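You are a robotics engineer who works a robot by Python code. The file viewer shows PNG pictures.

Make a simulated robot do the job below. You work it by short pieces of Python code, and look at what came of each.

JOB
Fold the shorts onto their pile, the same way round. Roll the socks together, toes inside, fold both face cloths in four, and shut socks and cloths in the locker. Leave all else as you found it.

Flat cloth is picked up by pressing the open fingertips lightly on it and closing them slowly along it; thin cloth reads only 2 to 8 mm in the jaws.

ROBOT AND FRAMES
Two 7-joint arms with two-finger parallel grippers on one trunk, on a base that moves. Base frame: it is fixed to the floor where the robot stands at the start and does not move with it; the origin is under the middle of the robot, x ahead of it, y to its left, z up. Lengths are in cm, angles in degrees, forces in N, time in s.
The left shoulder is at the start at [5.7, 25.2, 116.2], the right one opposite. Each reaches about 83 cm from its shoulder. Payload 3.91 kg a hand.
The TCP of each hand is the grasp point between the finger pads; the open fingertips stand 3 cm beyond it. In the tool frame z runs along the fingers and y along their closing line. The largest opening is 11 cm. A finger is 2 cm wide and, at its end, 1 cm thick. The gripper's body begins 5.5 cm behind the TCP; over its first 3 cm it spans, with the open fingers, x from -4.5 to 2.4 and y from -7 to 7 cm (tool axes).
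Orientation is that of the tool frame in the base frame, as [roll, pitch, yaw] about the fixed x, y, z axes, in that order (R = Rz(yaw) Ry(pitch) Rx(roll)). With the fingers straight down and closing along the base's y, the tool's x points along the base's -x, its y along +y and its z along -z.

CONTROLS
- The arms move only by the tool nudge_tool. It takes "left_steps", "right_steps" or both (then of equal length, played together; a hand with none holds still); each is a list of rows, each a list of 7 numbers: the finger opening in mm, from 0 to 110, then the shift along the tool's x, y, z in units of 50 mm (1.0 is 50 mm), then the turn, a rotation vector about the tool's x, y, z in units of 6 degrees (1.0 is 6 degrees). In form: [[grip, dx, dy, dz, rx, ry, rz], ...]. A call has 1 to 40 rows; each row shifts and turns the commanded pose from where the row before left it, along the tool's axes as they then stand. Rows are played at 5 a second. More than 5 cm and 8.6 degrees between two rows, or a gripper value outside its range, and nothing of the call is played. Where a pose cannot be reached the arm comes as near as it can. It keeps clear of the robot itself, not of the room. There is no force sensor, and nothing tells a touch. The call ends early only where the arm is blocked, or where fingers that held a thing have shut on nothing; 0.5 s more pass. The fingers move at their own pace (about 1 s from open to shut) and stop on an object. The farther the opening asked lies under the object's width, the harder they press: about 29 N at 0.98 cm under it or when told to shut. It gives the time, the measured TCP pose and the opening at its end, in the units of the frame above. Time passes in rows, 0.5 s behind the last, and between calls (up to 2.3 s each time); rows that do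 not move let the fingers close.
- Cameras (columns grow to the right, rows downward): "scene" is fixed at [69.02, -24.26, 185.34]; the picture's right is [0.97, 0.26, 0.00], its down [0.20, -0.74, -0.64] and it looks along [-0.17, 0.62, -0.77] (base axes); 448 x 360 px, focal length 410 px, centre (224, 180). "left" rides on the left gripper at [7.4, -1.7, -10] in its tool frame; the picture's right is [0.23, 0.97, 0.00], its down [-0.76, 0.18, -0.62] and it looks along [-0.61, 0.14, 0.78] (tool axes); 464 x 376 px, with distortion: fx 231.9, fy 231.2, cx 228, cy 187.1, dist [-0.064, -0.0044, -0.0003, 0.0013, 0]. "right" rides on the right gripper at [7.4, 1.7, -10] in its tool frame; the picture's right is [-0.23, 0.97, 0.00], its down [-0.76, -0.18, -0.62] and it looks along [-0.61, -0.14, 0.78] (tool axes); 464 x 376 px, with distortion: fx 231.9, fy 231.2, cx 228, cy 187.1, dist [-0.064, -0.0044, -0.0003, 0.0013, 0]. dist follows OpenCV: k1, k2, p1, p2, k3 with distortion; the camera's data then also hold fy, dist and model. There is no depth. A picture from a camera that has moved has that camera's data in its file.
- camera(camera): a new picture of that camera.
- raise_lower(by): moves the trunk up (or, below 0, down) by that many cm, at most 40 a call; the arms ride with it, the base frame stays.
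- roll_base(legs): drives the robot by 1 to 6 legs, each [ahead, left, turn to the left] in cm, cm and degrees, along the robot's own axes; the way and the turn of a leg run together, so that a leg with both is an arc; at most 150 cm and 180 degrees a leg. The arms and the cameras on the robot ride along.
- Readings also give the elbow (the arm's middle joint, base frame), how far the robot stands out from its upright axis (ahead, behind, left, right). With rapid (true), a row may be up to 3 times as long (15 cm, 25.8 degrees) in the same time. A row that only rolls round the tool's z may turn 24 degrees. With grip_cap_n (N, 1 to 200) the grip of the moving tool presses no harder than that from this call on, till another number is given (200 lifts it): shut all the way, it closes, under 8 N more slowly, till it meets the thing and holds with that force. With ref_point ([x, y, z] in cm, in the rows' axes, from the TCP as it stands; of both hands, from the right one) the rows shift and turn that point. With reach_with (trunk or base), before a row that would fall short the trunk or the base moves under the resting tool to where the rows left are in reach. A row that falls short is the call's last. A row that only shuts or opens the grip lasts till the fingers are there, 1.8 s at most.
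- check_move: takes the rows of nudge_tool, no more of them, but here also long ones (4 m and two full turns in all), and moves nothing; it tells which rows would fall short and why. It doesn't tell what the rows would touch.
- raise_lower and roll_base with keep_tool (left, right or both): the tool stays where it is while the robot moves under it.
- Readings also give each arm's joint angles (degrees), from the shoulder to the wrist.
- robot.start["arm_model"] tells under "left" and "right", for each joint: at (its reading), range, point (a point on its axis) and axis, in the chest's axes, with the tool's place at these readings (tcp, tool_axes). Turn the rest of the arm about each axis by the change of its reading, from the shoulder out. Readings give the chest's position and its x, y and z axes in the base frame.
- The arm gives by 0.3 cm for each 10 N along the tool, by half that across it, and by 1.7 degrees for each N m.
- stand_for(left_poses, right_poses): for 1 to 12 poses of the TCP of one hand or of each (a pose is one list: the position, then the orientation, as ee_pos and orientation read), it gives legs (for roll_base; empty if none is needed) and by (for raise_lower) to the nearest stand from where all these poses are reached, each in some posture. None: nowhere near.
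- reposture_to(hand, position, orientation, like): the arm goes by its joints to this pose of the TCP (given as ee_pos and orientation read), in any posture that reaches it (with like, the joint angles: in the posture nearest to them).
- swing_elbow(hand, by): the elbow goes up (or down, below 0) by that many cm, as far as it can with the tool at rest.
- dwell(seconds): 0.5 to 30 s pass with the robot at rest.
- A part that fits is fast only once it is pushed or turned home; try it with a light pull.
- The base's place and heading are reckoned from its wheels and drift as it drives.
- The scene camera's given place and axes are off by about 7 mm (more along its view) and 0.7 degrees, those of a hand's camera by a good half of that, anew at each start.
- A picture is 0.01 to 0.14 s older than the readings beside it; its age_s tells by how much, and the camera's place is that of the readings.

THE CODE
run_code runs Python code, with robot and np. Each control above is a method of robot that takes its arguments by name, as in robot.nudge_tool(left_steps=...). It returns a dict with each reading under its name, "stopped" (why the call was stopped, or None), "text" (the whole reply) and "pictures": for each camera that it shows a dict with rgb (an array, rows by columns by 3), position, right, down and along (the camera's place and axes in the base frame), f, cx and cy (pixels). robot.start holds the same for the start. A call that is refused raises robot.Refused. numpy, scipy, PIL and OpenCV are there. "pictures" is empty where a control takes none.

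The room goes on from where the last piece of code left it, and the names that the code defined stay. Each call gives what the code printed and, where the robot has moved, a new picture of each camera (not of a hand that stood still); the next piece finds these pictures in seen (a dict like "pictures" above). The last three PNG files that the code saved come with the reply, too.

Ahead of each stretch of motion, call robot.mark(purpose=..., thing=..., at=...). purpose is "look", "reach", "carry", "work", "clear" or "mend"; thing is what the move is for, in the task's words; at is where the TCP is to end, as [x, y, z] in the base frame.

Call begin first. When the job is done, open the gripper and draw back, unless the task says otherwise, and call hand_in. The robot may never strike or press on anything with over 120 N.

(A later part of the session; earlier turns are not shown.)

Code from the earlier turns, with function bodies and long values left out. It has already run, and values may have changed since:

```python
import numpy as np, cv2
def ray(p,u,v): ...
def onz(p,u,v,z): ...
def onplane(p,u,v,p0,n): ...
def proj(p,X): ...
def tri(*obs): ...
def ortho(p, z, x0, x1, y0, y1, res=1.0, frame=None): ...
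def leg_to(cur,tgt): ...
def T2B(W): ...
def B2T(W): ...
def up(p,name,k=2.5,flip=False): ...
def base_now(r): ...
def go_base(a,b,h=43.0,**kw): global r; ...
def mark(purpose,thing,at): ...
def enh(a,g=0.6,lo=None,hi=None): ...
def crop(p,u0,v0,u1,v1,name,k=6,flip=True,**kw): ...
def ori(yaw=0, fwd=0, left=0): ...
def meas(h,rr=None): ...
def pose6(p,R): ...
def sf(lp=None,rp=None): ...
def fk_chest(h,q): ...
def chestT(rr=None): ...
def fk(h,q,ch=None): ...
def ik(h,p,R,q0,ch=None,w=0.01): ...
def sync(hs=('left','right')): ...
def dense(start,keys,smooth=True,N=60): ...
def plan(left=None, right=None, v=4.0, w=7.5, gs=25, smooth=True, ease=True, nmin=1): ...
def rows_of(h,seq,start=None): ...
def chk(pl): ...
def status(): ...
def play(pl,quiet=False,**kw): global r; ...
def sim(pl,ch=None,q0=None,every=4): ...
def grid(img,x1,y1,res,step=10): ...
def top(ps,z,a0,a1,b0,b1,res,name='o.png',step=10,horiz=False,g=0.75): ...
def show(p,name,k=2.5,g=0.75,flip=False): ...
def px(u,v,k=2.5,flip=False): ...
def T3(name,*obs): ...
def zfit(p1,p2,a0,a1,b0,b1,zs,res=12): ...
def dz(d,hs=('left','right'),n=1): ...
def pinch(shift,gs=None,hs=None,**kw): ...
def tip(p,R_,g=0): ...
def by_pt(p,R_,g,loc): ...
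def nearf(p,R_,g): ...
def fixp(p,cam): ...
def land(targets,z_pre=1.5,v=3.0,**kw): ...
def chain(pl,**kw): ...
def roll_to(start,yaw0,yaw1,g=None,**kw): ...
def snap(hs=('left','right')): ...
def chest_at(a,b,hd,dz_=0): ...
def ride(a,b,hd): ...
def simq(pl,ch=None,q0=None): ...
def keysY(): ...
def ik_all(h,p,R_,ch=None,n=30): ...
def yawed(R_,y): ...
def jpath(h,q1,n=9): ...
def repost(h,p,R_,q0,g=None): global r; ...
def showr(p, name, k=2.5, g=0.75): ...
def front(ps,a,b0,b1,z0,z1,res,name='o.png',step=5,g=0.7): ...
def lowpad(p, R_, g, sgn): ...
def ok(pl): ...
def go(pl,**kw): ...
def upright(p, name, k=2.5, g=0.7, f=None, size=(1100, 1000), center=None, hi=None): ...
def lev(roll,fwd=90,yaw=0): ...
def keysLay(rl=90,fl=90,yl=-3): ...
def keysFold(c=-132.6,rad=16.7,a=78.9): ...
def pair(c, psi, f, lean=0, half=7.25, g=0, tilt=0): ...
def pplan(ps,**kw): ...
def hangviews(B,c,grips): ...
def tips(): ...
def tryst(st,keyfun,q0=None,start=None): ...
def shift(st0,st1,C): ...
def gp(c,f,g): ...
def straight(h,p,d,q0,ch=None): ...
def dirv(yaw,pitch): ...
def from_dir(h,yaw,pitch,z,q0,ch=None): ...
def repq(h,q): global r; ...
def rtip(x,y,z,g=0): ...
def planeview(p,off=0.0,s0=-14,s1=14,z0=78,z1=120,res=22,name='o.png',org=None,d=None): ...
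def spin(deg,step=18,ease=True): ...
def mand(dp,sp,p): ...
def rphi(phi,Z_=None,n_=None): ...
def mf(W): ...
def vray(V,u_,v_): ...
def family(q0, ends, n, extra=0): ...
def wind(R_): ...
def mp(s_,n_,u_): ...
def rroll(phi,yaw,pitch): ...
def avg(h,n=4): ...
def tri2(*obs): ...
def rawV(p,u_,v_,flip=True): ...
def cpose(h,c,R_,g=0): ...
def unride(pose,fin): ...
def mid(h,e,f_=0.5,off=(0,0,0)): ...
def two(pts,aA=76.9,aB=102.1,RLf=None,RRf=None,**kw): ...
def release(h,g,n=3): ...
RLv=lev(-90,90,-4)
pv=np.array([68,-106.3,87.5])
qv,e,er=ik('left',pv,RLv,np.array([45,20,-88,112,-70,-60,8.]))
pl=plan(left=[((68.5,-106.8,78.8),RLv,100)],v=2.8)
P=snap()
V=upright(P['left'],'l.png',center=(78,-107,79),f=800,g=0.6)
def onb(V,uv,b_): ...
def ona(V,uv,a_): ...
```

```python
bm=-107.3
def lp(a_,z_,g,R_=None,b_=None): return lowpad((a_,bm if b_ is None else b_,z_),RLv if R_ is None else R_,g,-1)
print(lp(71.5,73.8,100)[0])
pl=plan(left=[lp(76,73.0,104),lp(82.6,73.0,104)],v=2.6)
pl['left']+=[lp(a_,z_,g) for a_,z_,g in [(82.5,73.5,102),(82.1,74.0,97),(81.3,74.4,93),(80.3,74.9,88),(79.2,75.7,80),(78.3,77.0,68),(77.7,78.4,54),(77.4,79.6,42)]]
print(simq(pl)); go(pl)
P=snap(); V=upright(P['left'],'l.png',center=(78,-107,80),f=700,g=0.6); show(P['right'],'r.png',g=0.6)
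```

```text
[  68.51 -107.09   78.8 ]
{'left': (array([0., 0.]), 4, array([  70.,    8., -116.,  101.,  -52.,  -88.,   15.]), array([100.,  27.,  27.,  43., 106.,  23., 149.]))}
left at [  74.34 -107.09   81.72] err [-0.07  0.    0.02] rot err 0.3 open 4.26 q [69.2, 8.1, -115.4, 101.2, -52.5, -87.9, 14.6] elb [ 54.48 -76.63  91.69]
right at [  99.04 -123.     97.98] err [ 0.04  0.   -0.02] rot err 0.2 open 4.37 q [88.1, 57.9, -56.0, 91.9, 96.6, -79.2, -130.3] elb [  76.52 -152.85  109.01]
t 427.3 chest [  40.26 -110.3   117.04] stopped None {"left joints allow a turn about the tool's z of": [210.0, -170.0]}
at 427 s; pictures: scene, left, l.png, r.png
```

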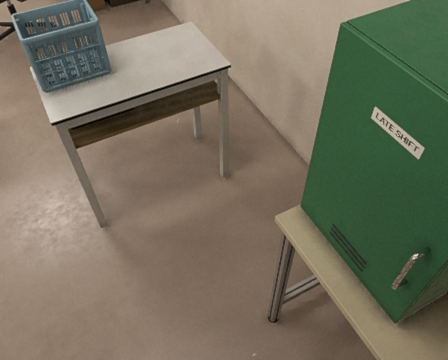

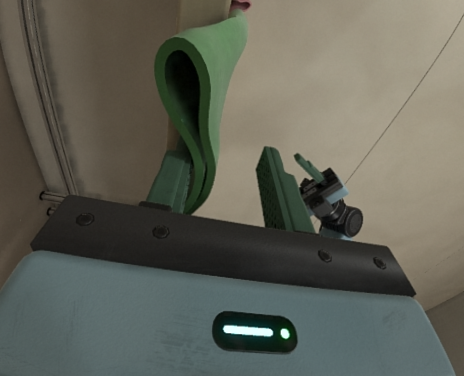

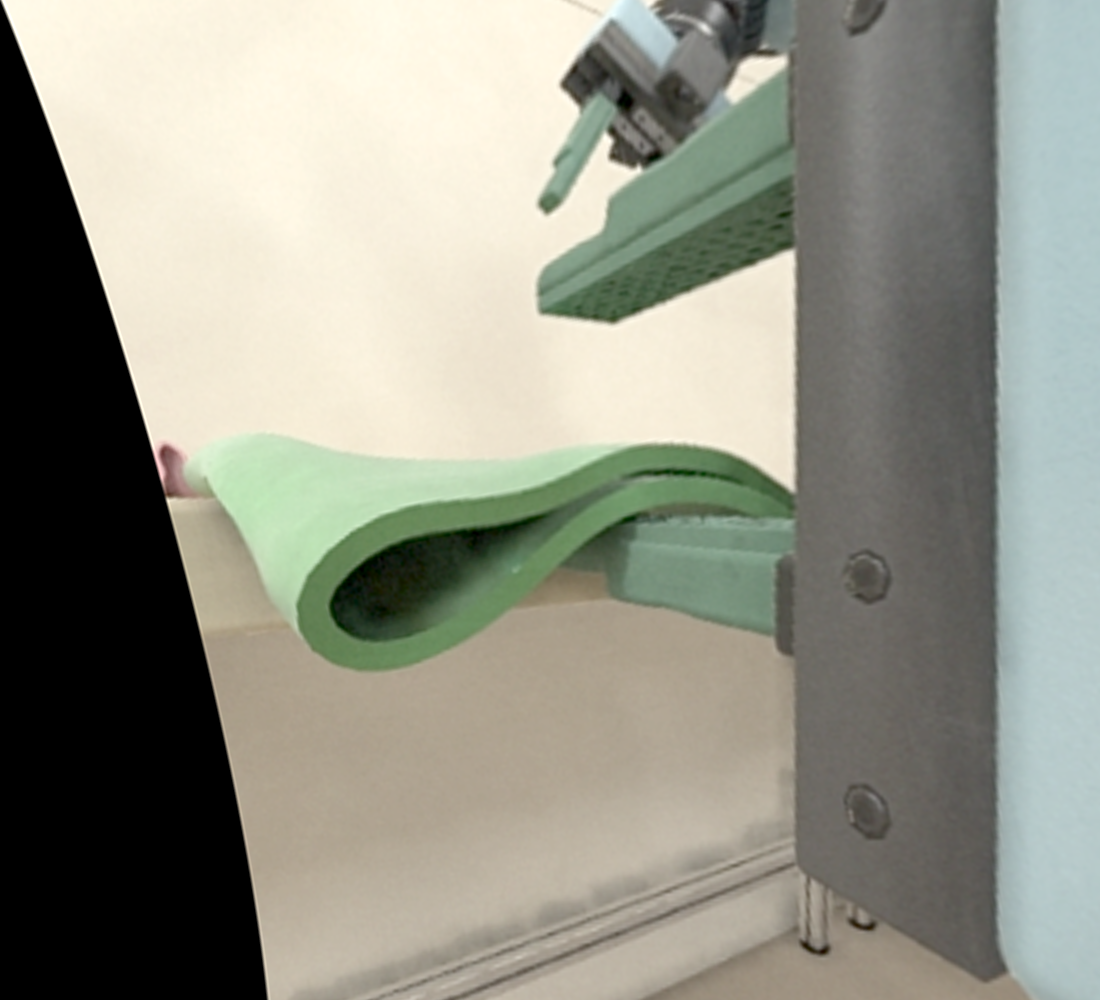

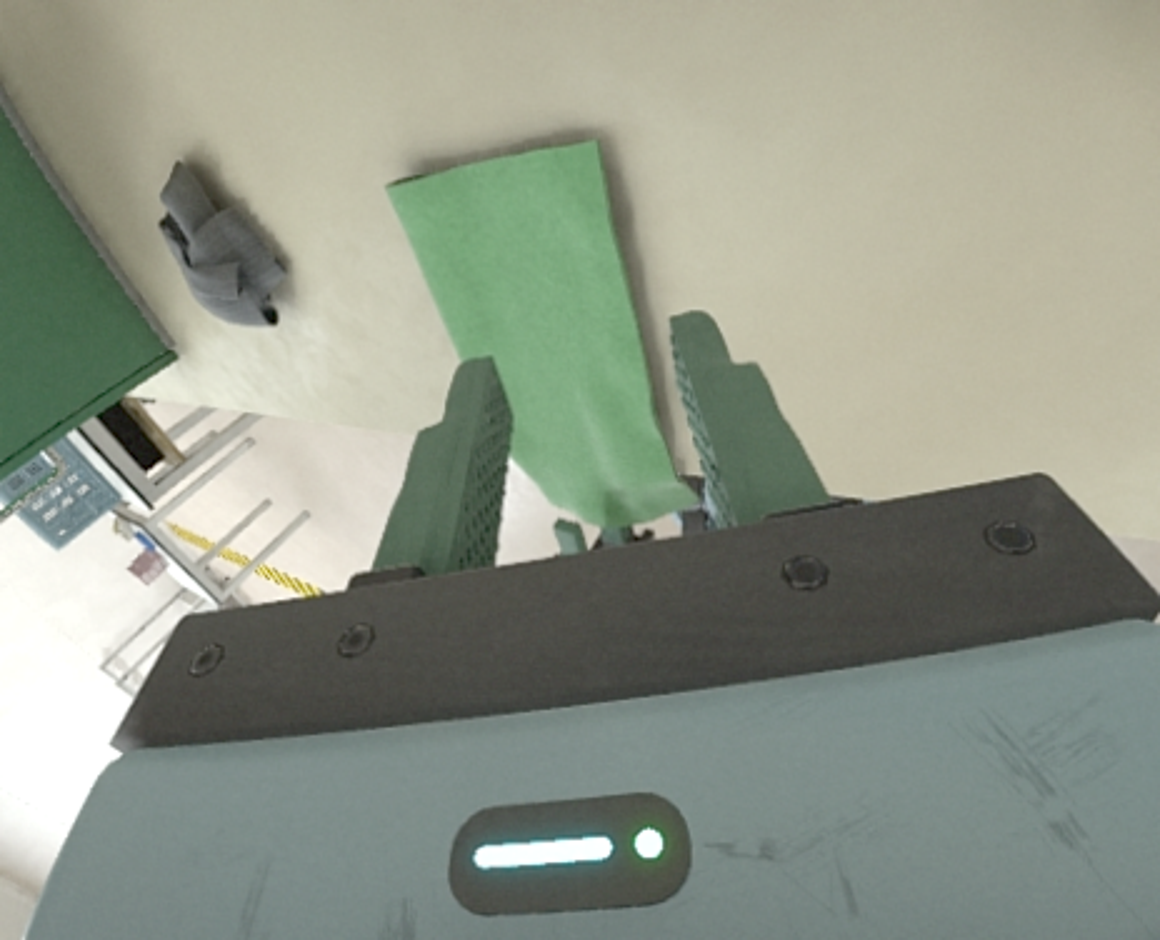

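```python
print('end',onb(V,(690,480),-107.3),onb(V,(660,447),-107.3))
pl={'left':[lp(77.3,79.9,30),lp(77.25,80.1,18),lp(77.2,80.2,9)]}
pl['left']+=[(pl['left'][-1][0]+[0,0,-0.1],RLv,0)]*2
go(pl)
mark('work','face cloths',(87,-107.4,85))
KL=[((76.2,-107.3,83.5),lev(-90,78,-3)),((74.8,-107.3,88),lev(-90,55,-2)),((74.5,-107.3,92.8),lev(-90,30,0))]
pl=plan(left=[tip(*k) for k in KL],v=1.8,w=6)
print(simq(pl)); go(pl)
P=snap(); show(P['left'],'l.png',g=0.6); show(P['right'],'r.png',g=0.6); top([P['left'],P['right']],80.6,70,108,-122,-90,18,horiz=True,step=2)
```

```text
end [  73.8 -107.3   80.4] [  74.6 -107.3   81. ]
left at [  74.19 -107.13   80.61] err [-0.02 -0.04  0.06] rot err 0.2 open 0.56 q [68.9, 7.6, -116.7, 99.3, -52.8, -88.2, 16.4] elb [ 54.48 -76.91  91.49]
right at [  99.05 -123.01   97.97] err [ 0.05 -0.01 -0.03] rot err 0.2 open 4.37 q [88.1, 57.9, -56.0, 91.9, 96.6, -79.2, -130.3] elb [  76.52 -152.85  109.01]
t 428.9 chest [  40.27 -110.29  117.04] stopped None {"left joints allow a turn about the tool's z of": [210.0, -170.0]}
{'left': (array([0., 0.]), 10, array([  83.,    0.,  -77.,  121.,   35., -113.,  -11.]), array([ 87.,  23.,  31.,  18., 114.,   2., 156.]))}
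left at [  72.97 -107.3    95.39] err [-0.03 -0.   -0.01] rot err 0.1 open 0.56 q [80.5, -0.3, -74.9, 120.9, 32.1, -114.9, -14.1] elb [ 61.36 -79.64  98.4 ]
right at [  99.03 -123.     97.94] err [ 0.03 -0.   -0.06] rot err 0.2 open 4.37 q [88.1, 57.8, -56.0, 91.9, 96.6, -79.2, -130.3] elb [  76.52 -152.85  109.01]
t 431.8 chest [  40.26 -110.3   117.03] stopped None {"left joints allow a turn about the tool's z of": [200.0, -180.0]}
at 432 s; pictures: scene, left, l.png, r.png, o.png
```

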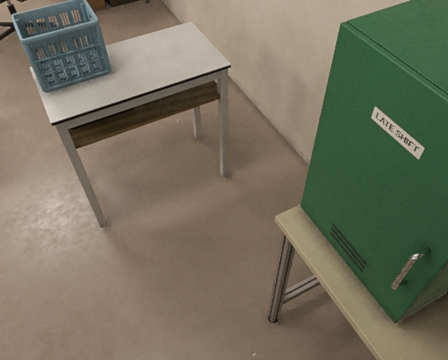

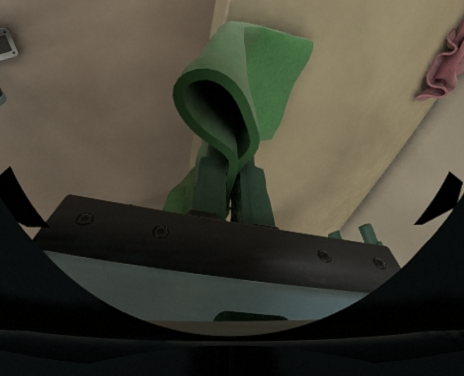

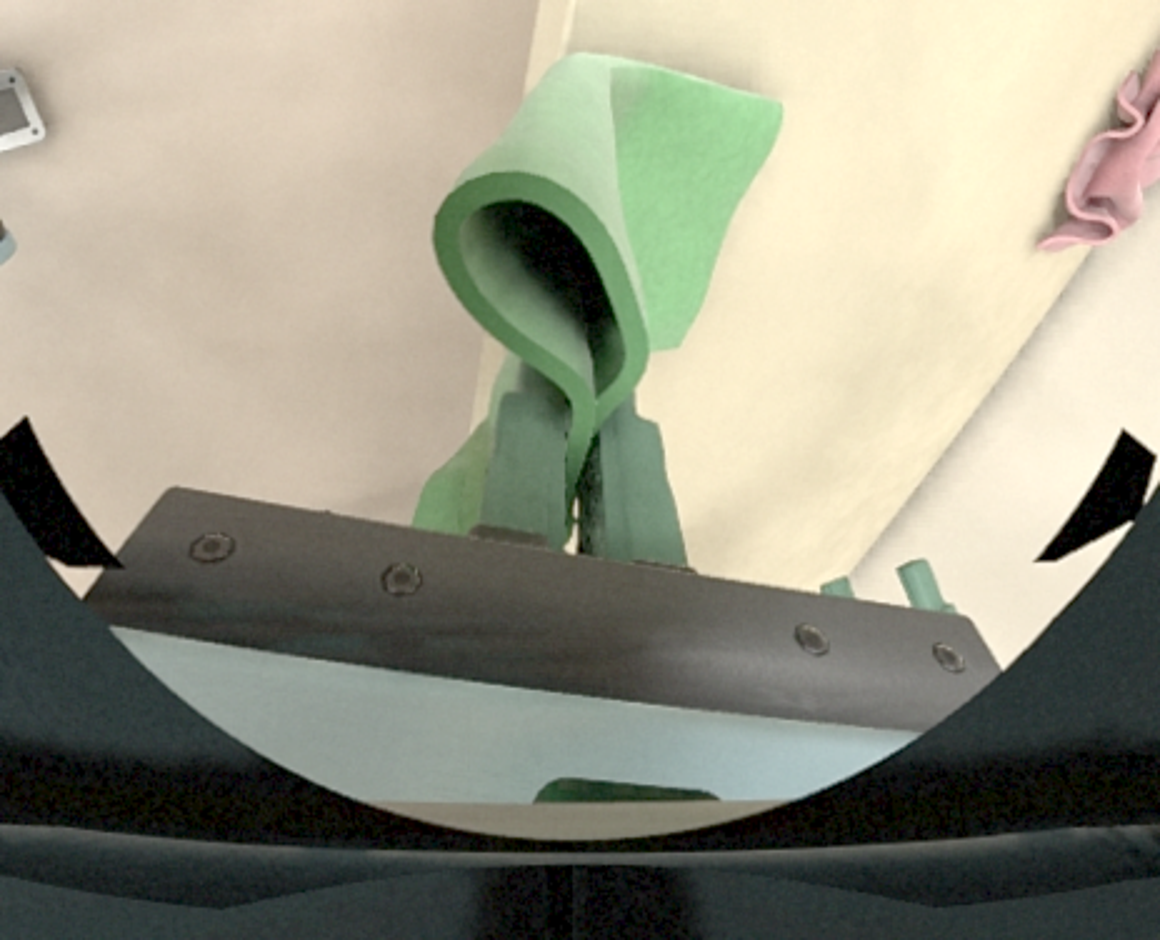

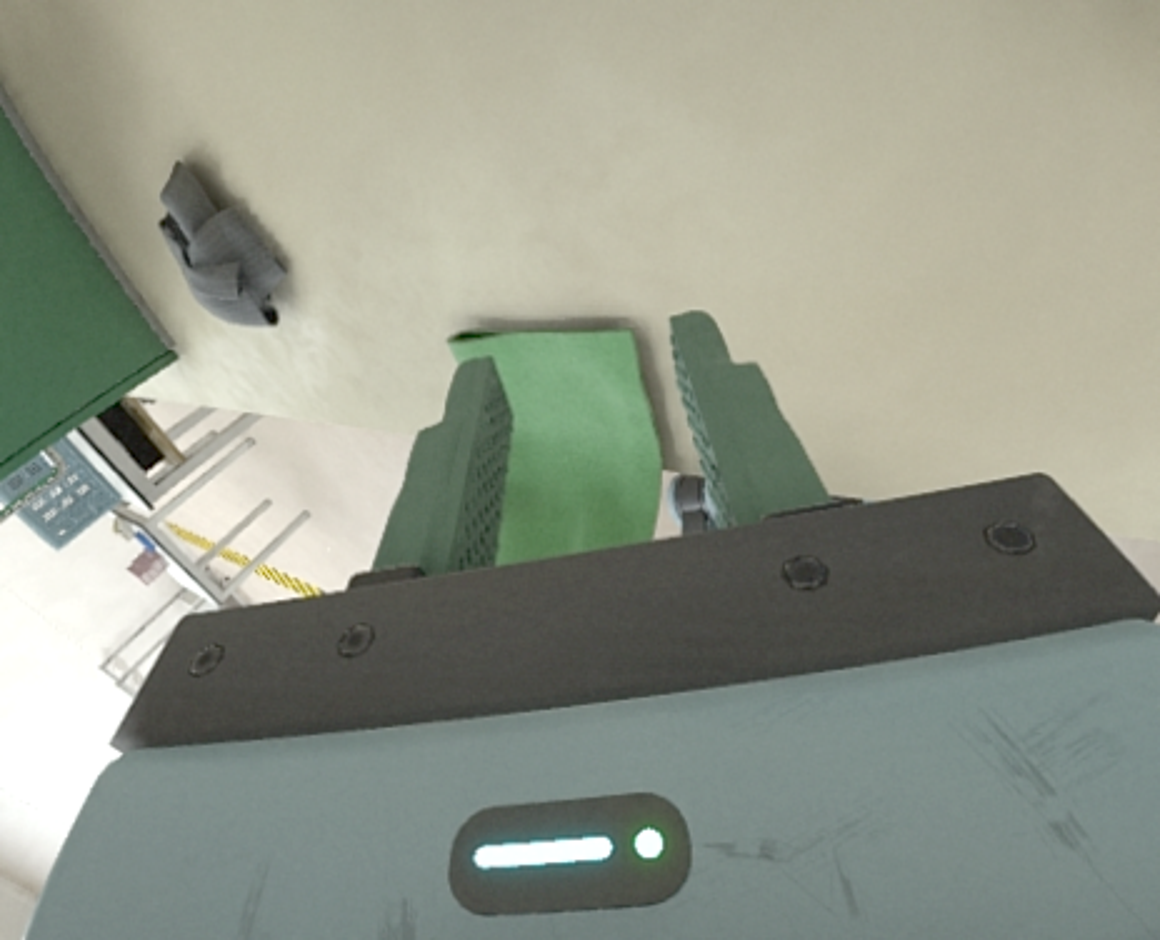

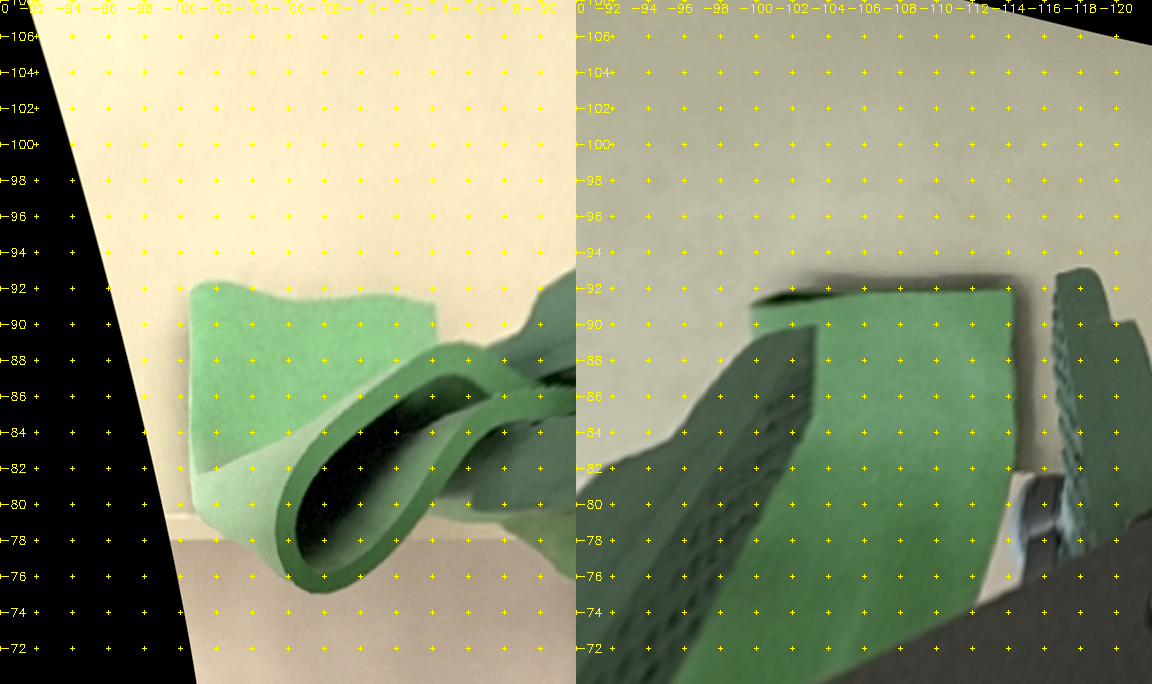

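```python
def arc(back):
    KL=[((74.8,-107.3,94.2),lev(-90,29,0)),((78.5,-107.3,92.5),lev(-90,20,0)),((82.5,-107.3,89),lev(-90,8,0)),((85.8,-107.3,85),lev(-90,-back*0.5,0)),((87.0,-107.3,82.4),lev(-90,-back,0))]
    return plan(left=[tip(*k) for k in KL],v=1.6,w=5)
for back in(8,15):
    pl=arc(back); print(simq(pl)); chk(pl)
sim(pl,every=2)
```

```text
{'left': (array([0., 0.]), 12, array([ 90., -19., -68.,  45.,  58., -99., -50.]), array([ 80.,   4.,  71.,  23., 106.,   2., 122.]))}
14 rows: every row is in reach
{'left': (array([0.6, 1.7]), 13, array([ 99., -21., -88.,  35.,  84., -93., -52.]), array([ 71.,   2.,  59.,  23.,  80.,   2., 120.]))}
14 rows: left hand would fall short: row 13, 14 (row 13: the arm would meet the robot's body; short by 1.0 cm and 2.0 degrees; no clear posture reaches the last pose from here; it does with the base 10.0 cm ahead and 0.0 to the left; it does with the tool turned by [10.0, -11.0, 0.0] degrees about the base axes; with reach_with the robot looks for a place from which the rows are in reach)
left 0 [  73.09 -107.3    96.18] [  85.    0.  -76.  121.   37. -113.  -10.] e 0.0 0.0 elb [ 62.51 -78.87 100.73]
left 2 [  75.6  -107.3    96.13] [  86.   -1.  -73.  113.   43. -111.  -15.] e 0.0 0.0 elb [ 62.94 -79.41 101.31]
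left 4 [  78.45 -107.3    94.77] [  86.   -2.  -71.  103.   47. -109.  -20.] e 0.0 0.0 elb [ 63.25 -80.17 101.6 ]
left 6 [  80.99 -107.3    92.89] [  87.   -5.  -70.   92.   51. -106.  -26.] e 0.0 0.0 elb [ 63.59 -81.42 101.87]
left 8 [  83.41 -107.3    90.84] [  87.   -8.  -69.   78.   55. -105.  -33.] e 0.0 0.0 elb [ 64.12 -83.44 102.51]
left 10 [  85.66 -107.3    88.63] [  89.  -14.  -68.   60.   58. -104.  -42.] e 0.0 0.0 elb [ 64.77 -86.61 103.82]
left 12 [  87.42 -107.3    86.01] [ 96. -21. -79.  37.  74. -97. -52.] e 0.2 0.5 elb [ 65.68 -90.37 107.45]
left 13 [  87.78 -107.3    85.3 ] [ 99. -21. -88.  35.  84. -93. -52.] e 0.6 1.7 elb [ 65.93 -90.33 108.4 ]
at 432 s; pictures: scene
```

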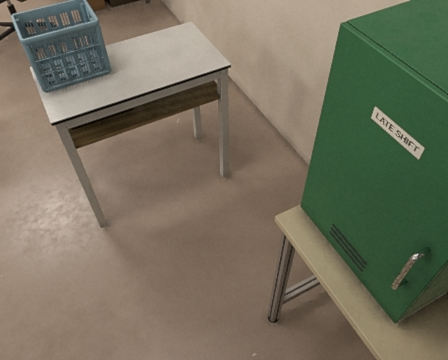

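```python
pl=arc(8); go(pl)
P=snap(); show(P['left'],'l.png',g=0.6); show(P['right'],'r.png',g=0.6); top([P['left'],P['right']],80.8,70,108,-122,-90,18,horiz=True,step=2)
```

```text
left at [  87.37 -107.29   85.37] err [-0.05  0.01 -0.  ] rot err 0.1 open 0.56 q [93.1, -17.9, -76.5, 45.5, 67.2, -95.4, -47.8] elb [ 65.35 -88.71 105.78]
right at [  99.03 -122.99   97.98] err [ 0.03  0.01 -0.02] rot err 0.2 open 4.37 q [88.1, 57.8, -56.0, 91.9, 96.5, -79.2, -130.3] elb [  76.52 -152.85  109.01]
t 435.7 chest [  40.25 -110.3   117.06] stopped None {"left joints allow a turn about the tool's z of": [120.0, -60.0]}
at 436 s; pictures: scene, left, l.png, r.png, o.png
```

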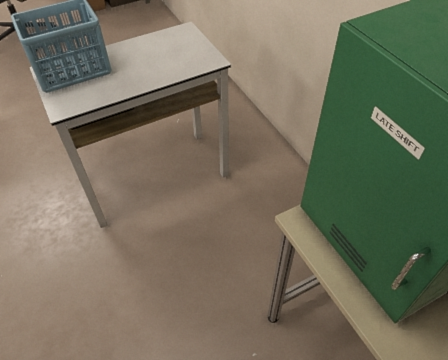

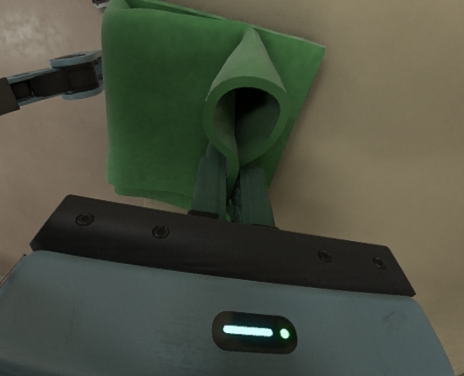

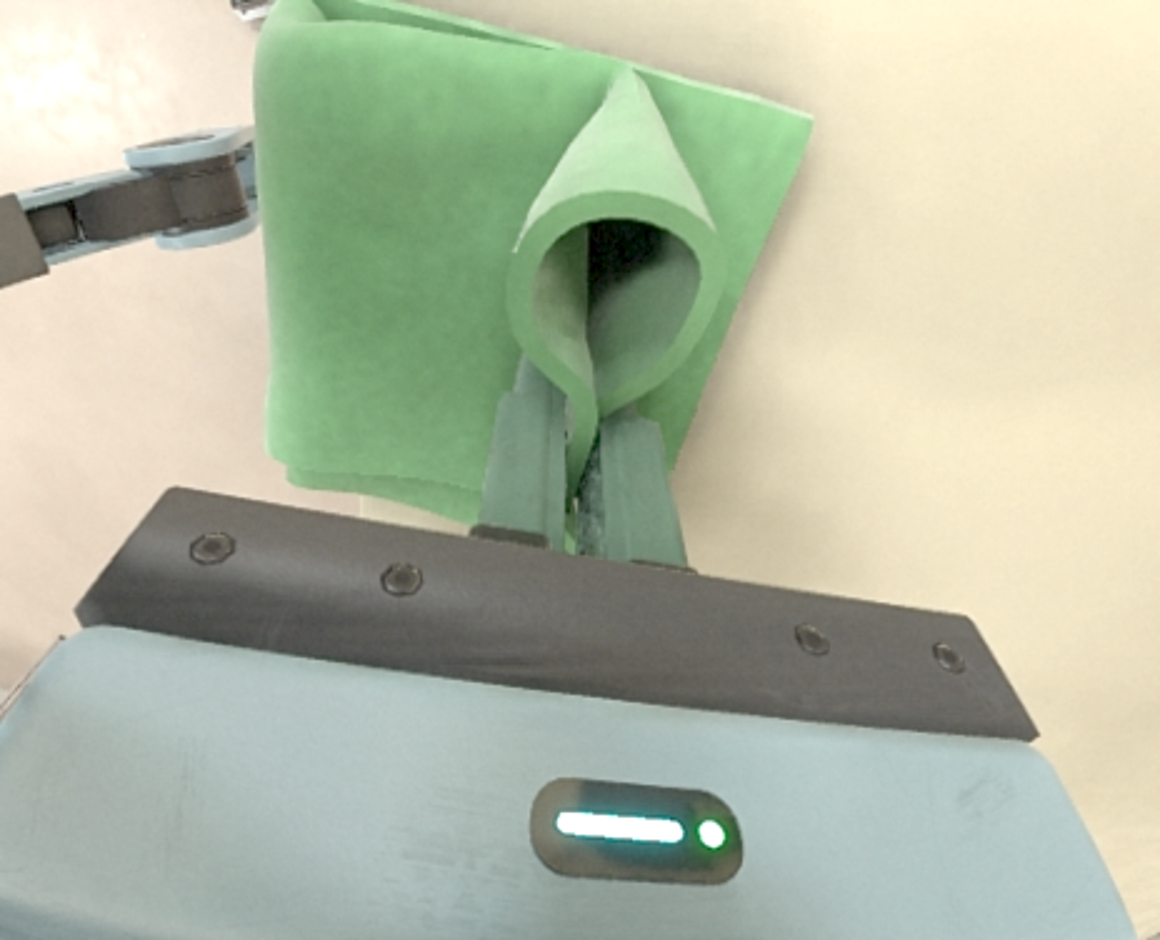

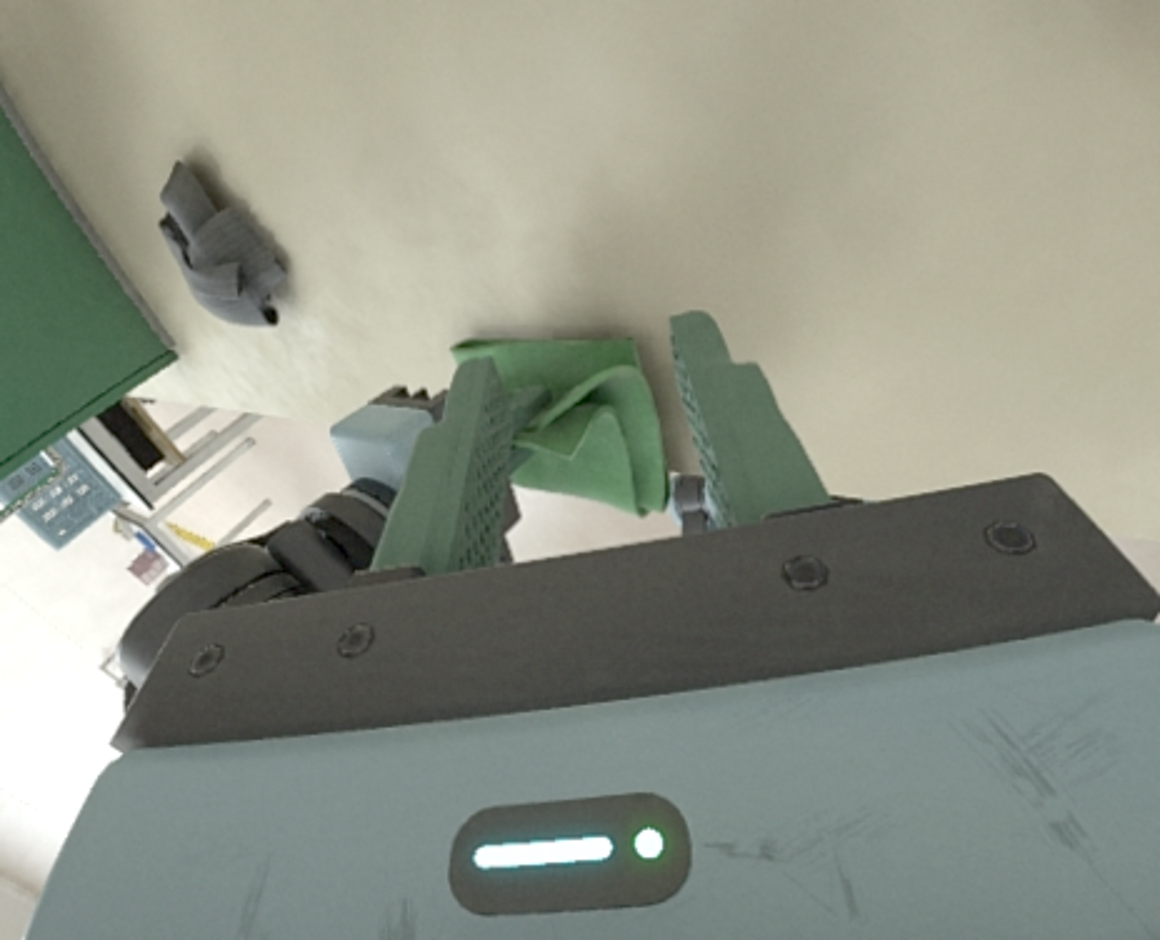

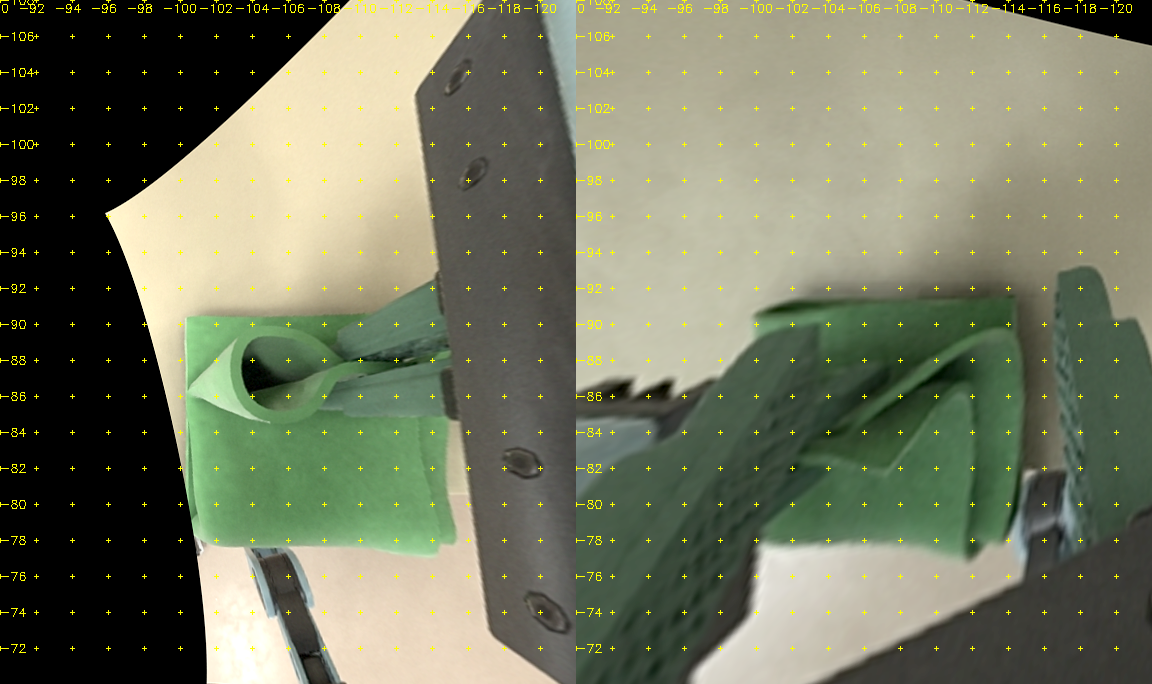

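```python
mark('clear','face cloths',(92,-104,97))
KL=[((87.5,-107.3,82.4),lev(-90,-7,0),16),((88.4,-107.4,82.4),lev(-90,-4,0),30),((91,-107.5,82.5),lev(-90,4,0),34),((93,-107.5,83.2),lev(-90,11,0),36),((94,-106,88),lev(-90,20,0),40),((93,-103,96),ori(-80,25,-5),45)]
pl=plan(left=[tip(*k) for k in KL],v=1.7,w=5,gs=14)
print(simq(pl)); go(pl)
P=snap(); show(P['left'],'l.png',g=0.6); show(P['right'],'r.png',g=0.6); top([P['left'],P['right']],81,70,108,-122,-90,18,horiz=True,step=2)
```

```text
{'left': (array([0., 0.]), 6, array([ 99.,   1., -71.,  82.,  54., -87., -25.]), array([ 71.,   5.,  67.,  43.,  97.,  20., 124.]))}
left at [  91.65 -102.76   98.71] err [-0.09 -0.01  0.  ] rot err 0.3 open 4.45 q [99.6, 0.8, -71.9, 82.1, 54.4, -87.3, -24.5] elb [ 65.26 -77.54 108.8 ]
right at [  99.06 -123.01   97.96] err [ 0.06 -0.01 -0.04] rot err 0.1 open 4.37 q [88.1, 57.9, -56.0, 91.9, 96.6, -79.2, -130.3] elb [  76.52 -152.85  109.01]
t 439.3 chest [  40.27 -110.32  117.06] stopped None {"left joints allow a turn about the tool's z of": [150.0, -200.0]}
at 439 s; pictures: scene, left, l.png, r.png, o.png
```

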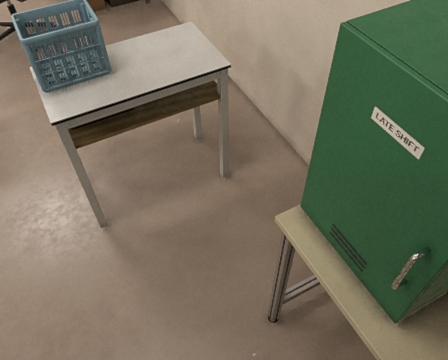

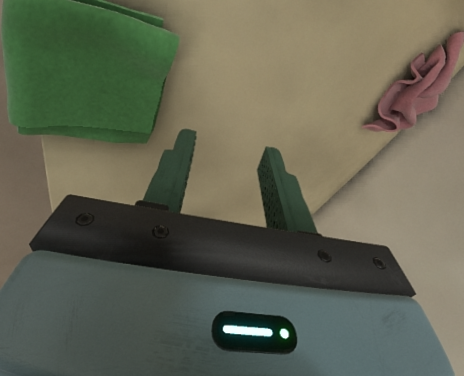

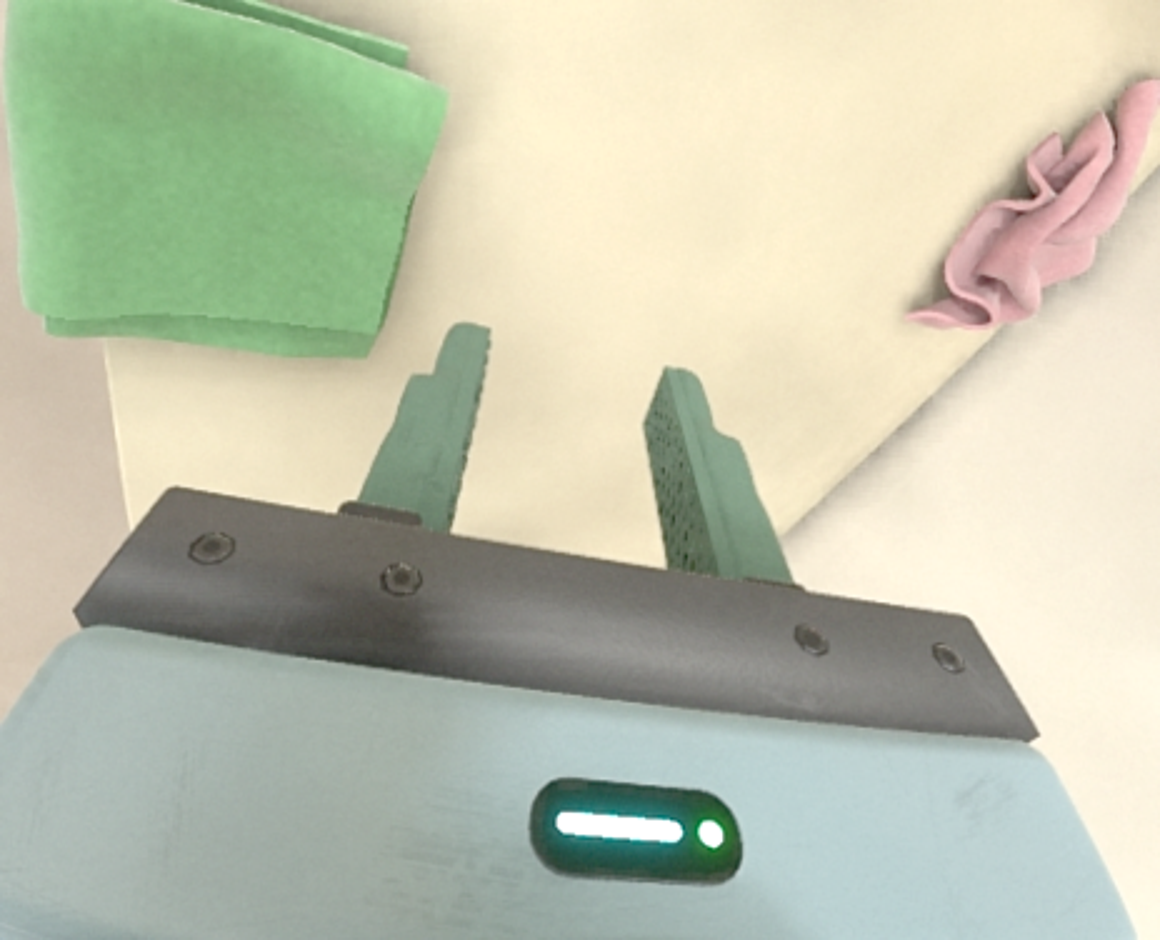

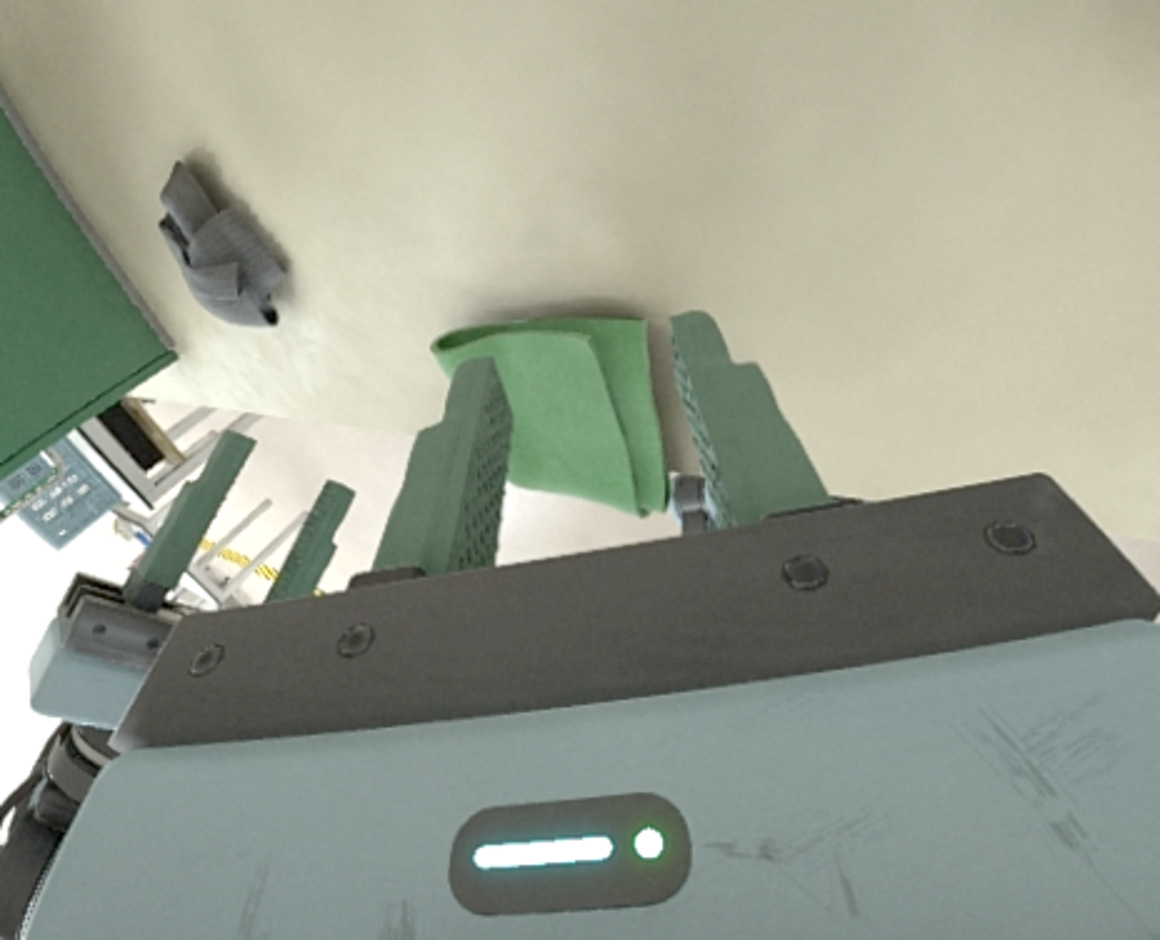

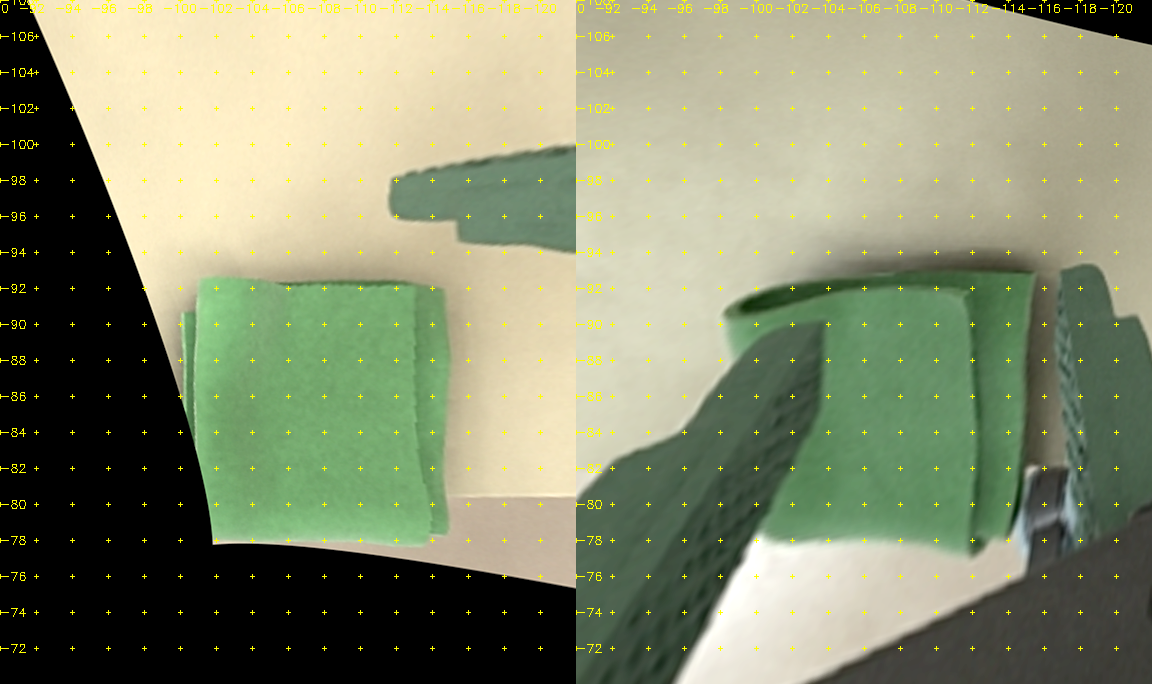

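```python
mark('reach','face cloths',(130,-96,84))
go_base(63,-103,43); sync()
pl=plan(left=[((121,-86,97),ori(0,25,-3),50)],right=[((126,-112,97),ori(180,28,12),50)],w=8.4,v=3.5)
sim(pl,every=4); go(pl)
PL_=avg('left'); PR_=avg('right')
VL=upright(PL_,'l.png',center=(136,-95,81),f=1300,g=0.65,hi=130); VR=upright(PR_,'r.png',center=(136,-97,81),f=1100,g=0.65,hi=130)
top([PL_,PR_],80.6,122,153,-114,-76,16,horiz=True,step=2)
```

```text
stopped None | cut None | base [  63.16 -102.96] 42.6
left 0 [ 118.07 -111.91   98.65] [ 99.   3. -71.  84.  54. -88. -21.] e 0.0 0.0 elb [101.33 -79.47 108.3 ]
left 4 [ 119.09 -102.9    98.07] [ 92.  14. -64.  96.  49. -93.   7.] e 0.0 0.0 elb [ 99.98 -72.63 105.15]
left 8 [120.11 -93.89  97.5 ] [ 86.  23. -56. 102.  46. -97.  31.] e 0.0 0.0 elb [ 97.5  -67.2  102.69]
left 12 [121. -86.  97.] [  80.   30.  -47.  103.   45. -100.   50.] e 0.0 0.0 elb [ 95.04 -63.52 101.23]
right 0 [ 118.51 -133.65   97.92] [  88.   57.  -57.   92.   95.  -79. -130.] e 0.0 0.0 elb [  87.53 -154.91  108.91]
right 4 [ 121.12 -126.12   97.6 ] [  92.   47.  -61.   95.   81.  -77. -124.] e 0.0 0.0 elb [  91.79 -151.12  108.35]
right 8 [ 123.72 -118.59   97.28] [  96.   36.  -67.   93.   68.  -76. -121.] e 0.0 0.0 elb [  95.95 -145.89  108.29]
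right 12 [ 126. -112.   97.] [  99.   26.  -72.   88.   58.  -75. -121.] e 0.0 0.0 elb [  98.93 -140.28  108.68]
left at [121.06 -86.01  97.03] err [ 0.06 -0.01  0.03] rot err 0.3 open 5.07 q [80.5, 29.6, -47.2, 102.5, 44.9, -99.6, 49.2] elb [ 95.13 -63.55 101.28]
right at [ 125.9  -111.96   96.98] err [-0.1   0.04 -0.02] rot err 0.2 open 4.96 q [98.5, 25.6, -72.2, 88.4, 57.5, -75.3, -120.1] elb [  98.92 -140.24  108.7 ]
t 445.3 chest [  66.93 -103.12  117.06] stopped None {"left joints allow a turn about the tool's z of": [240.0, -150.0], "right joints allow a turn about the tool's z of": [320.0, -60.0]}
at 445 s; pictures: scene, right, left, l.png, r.png, o.png
```

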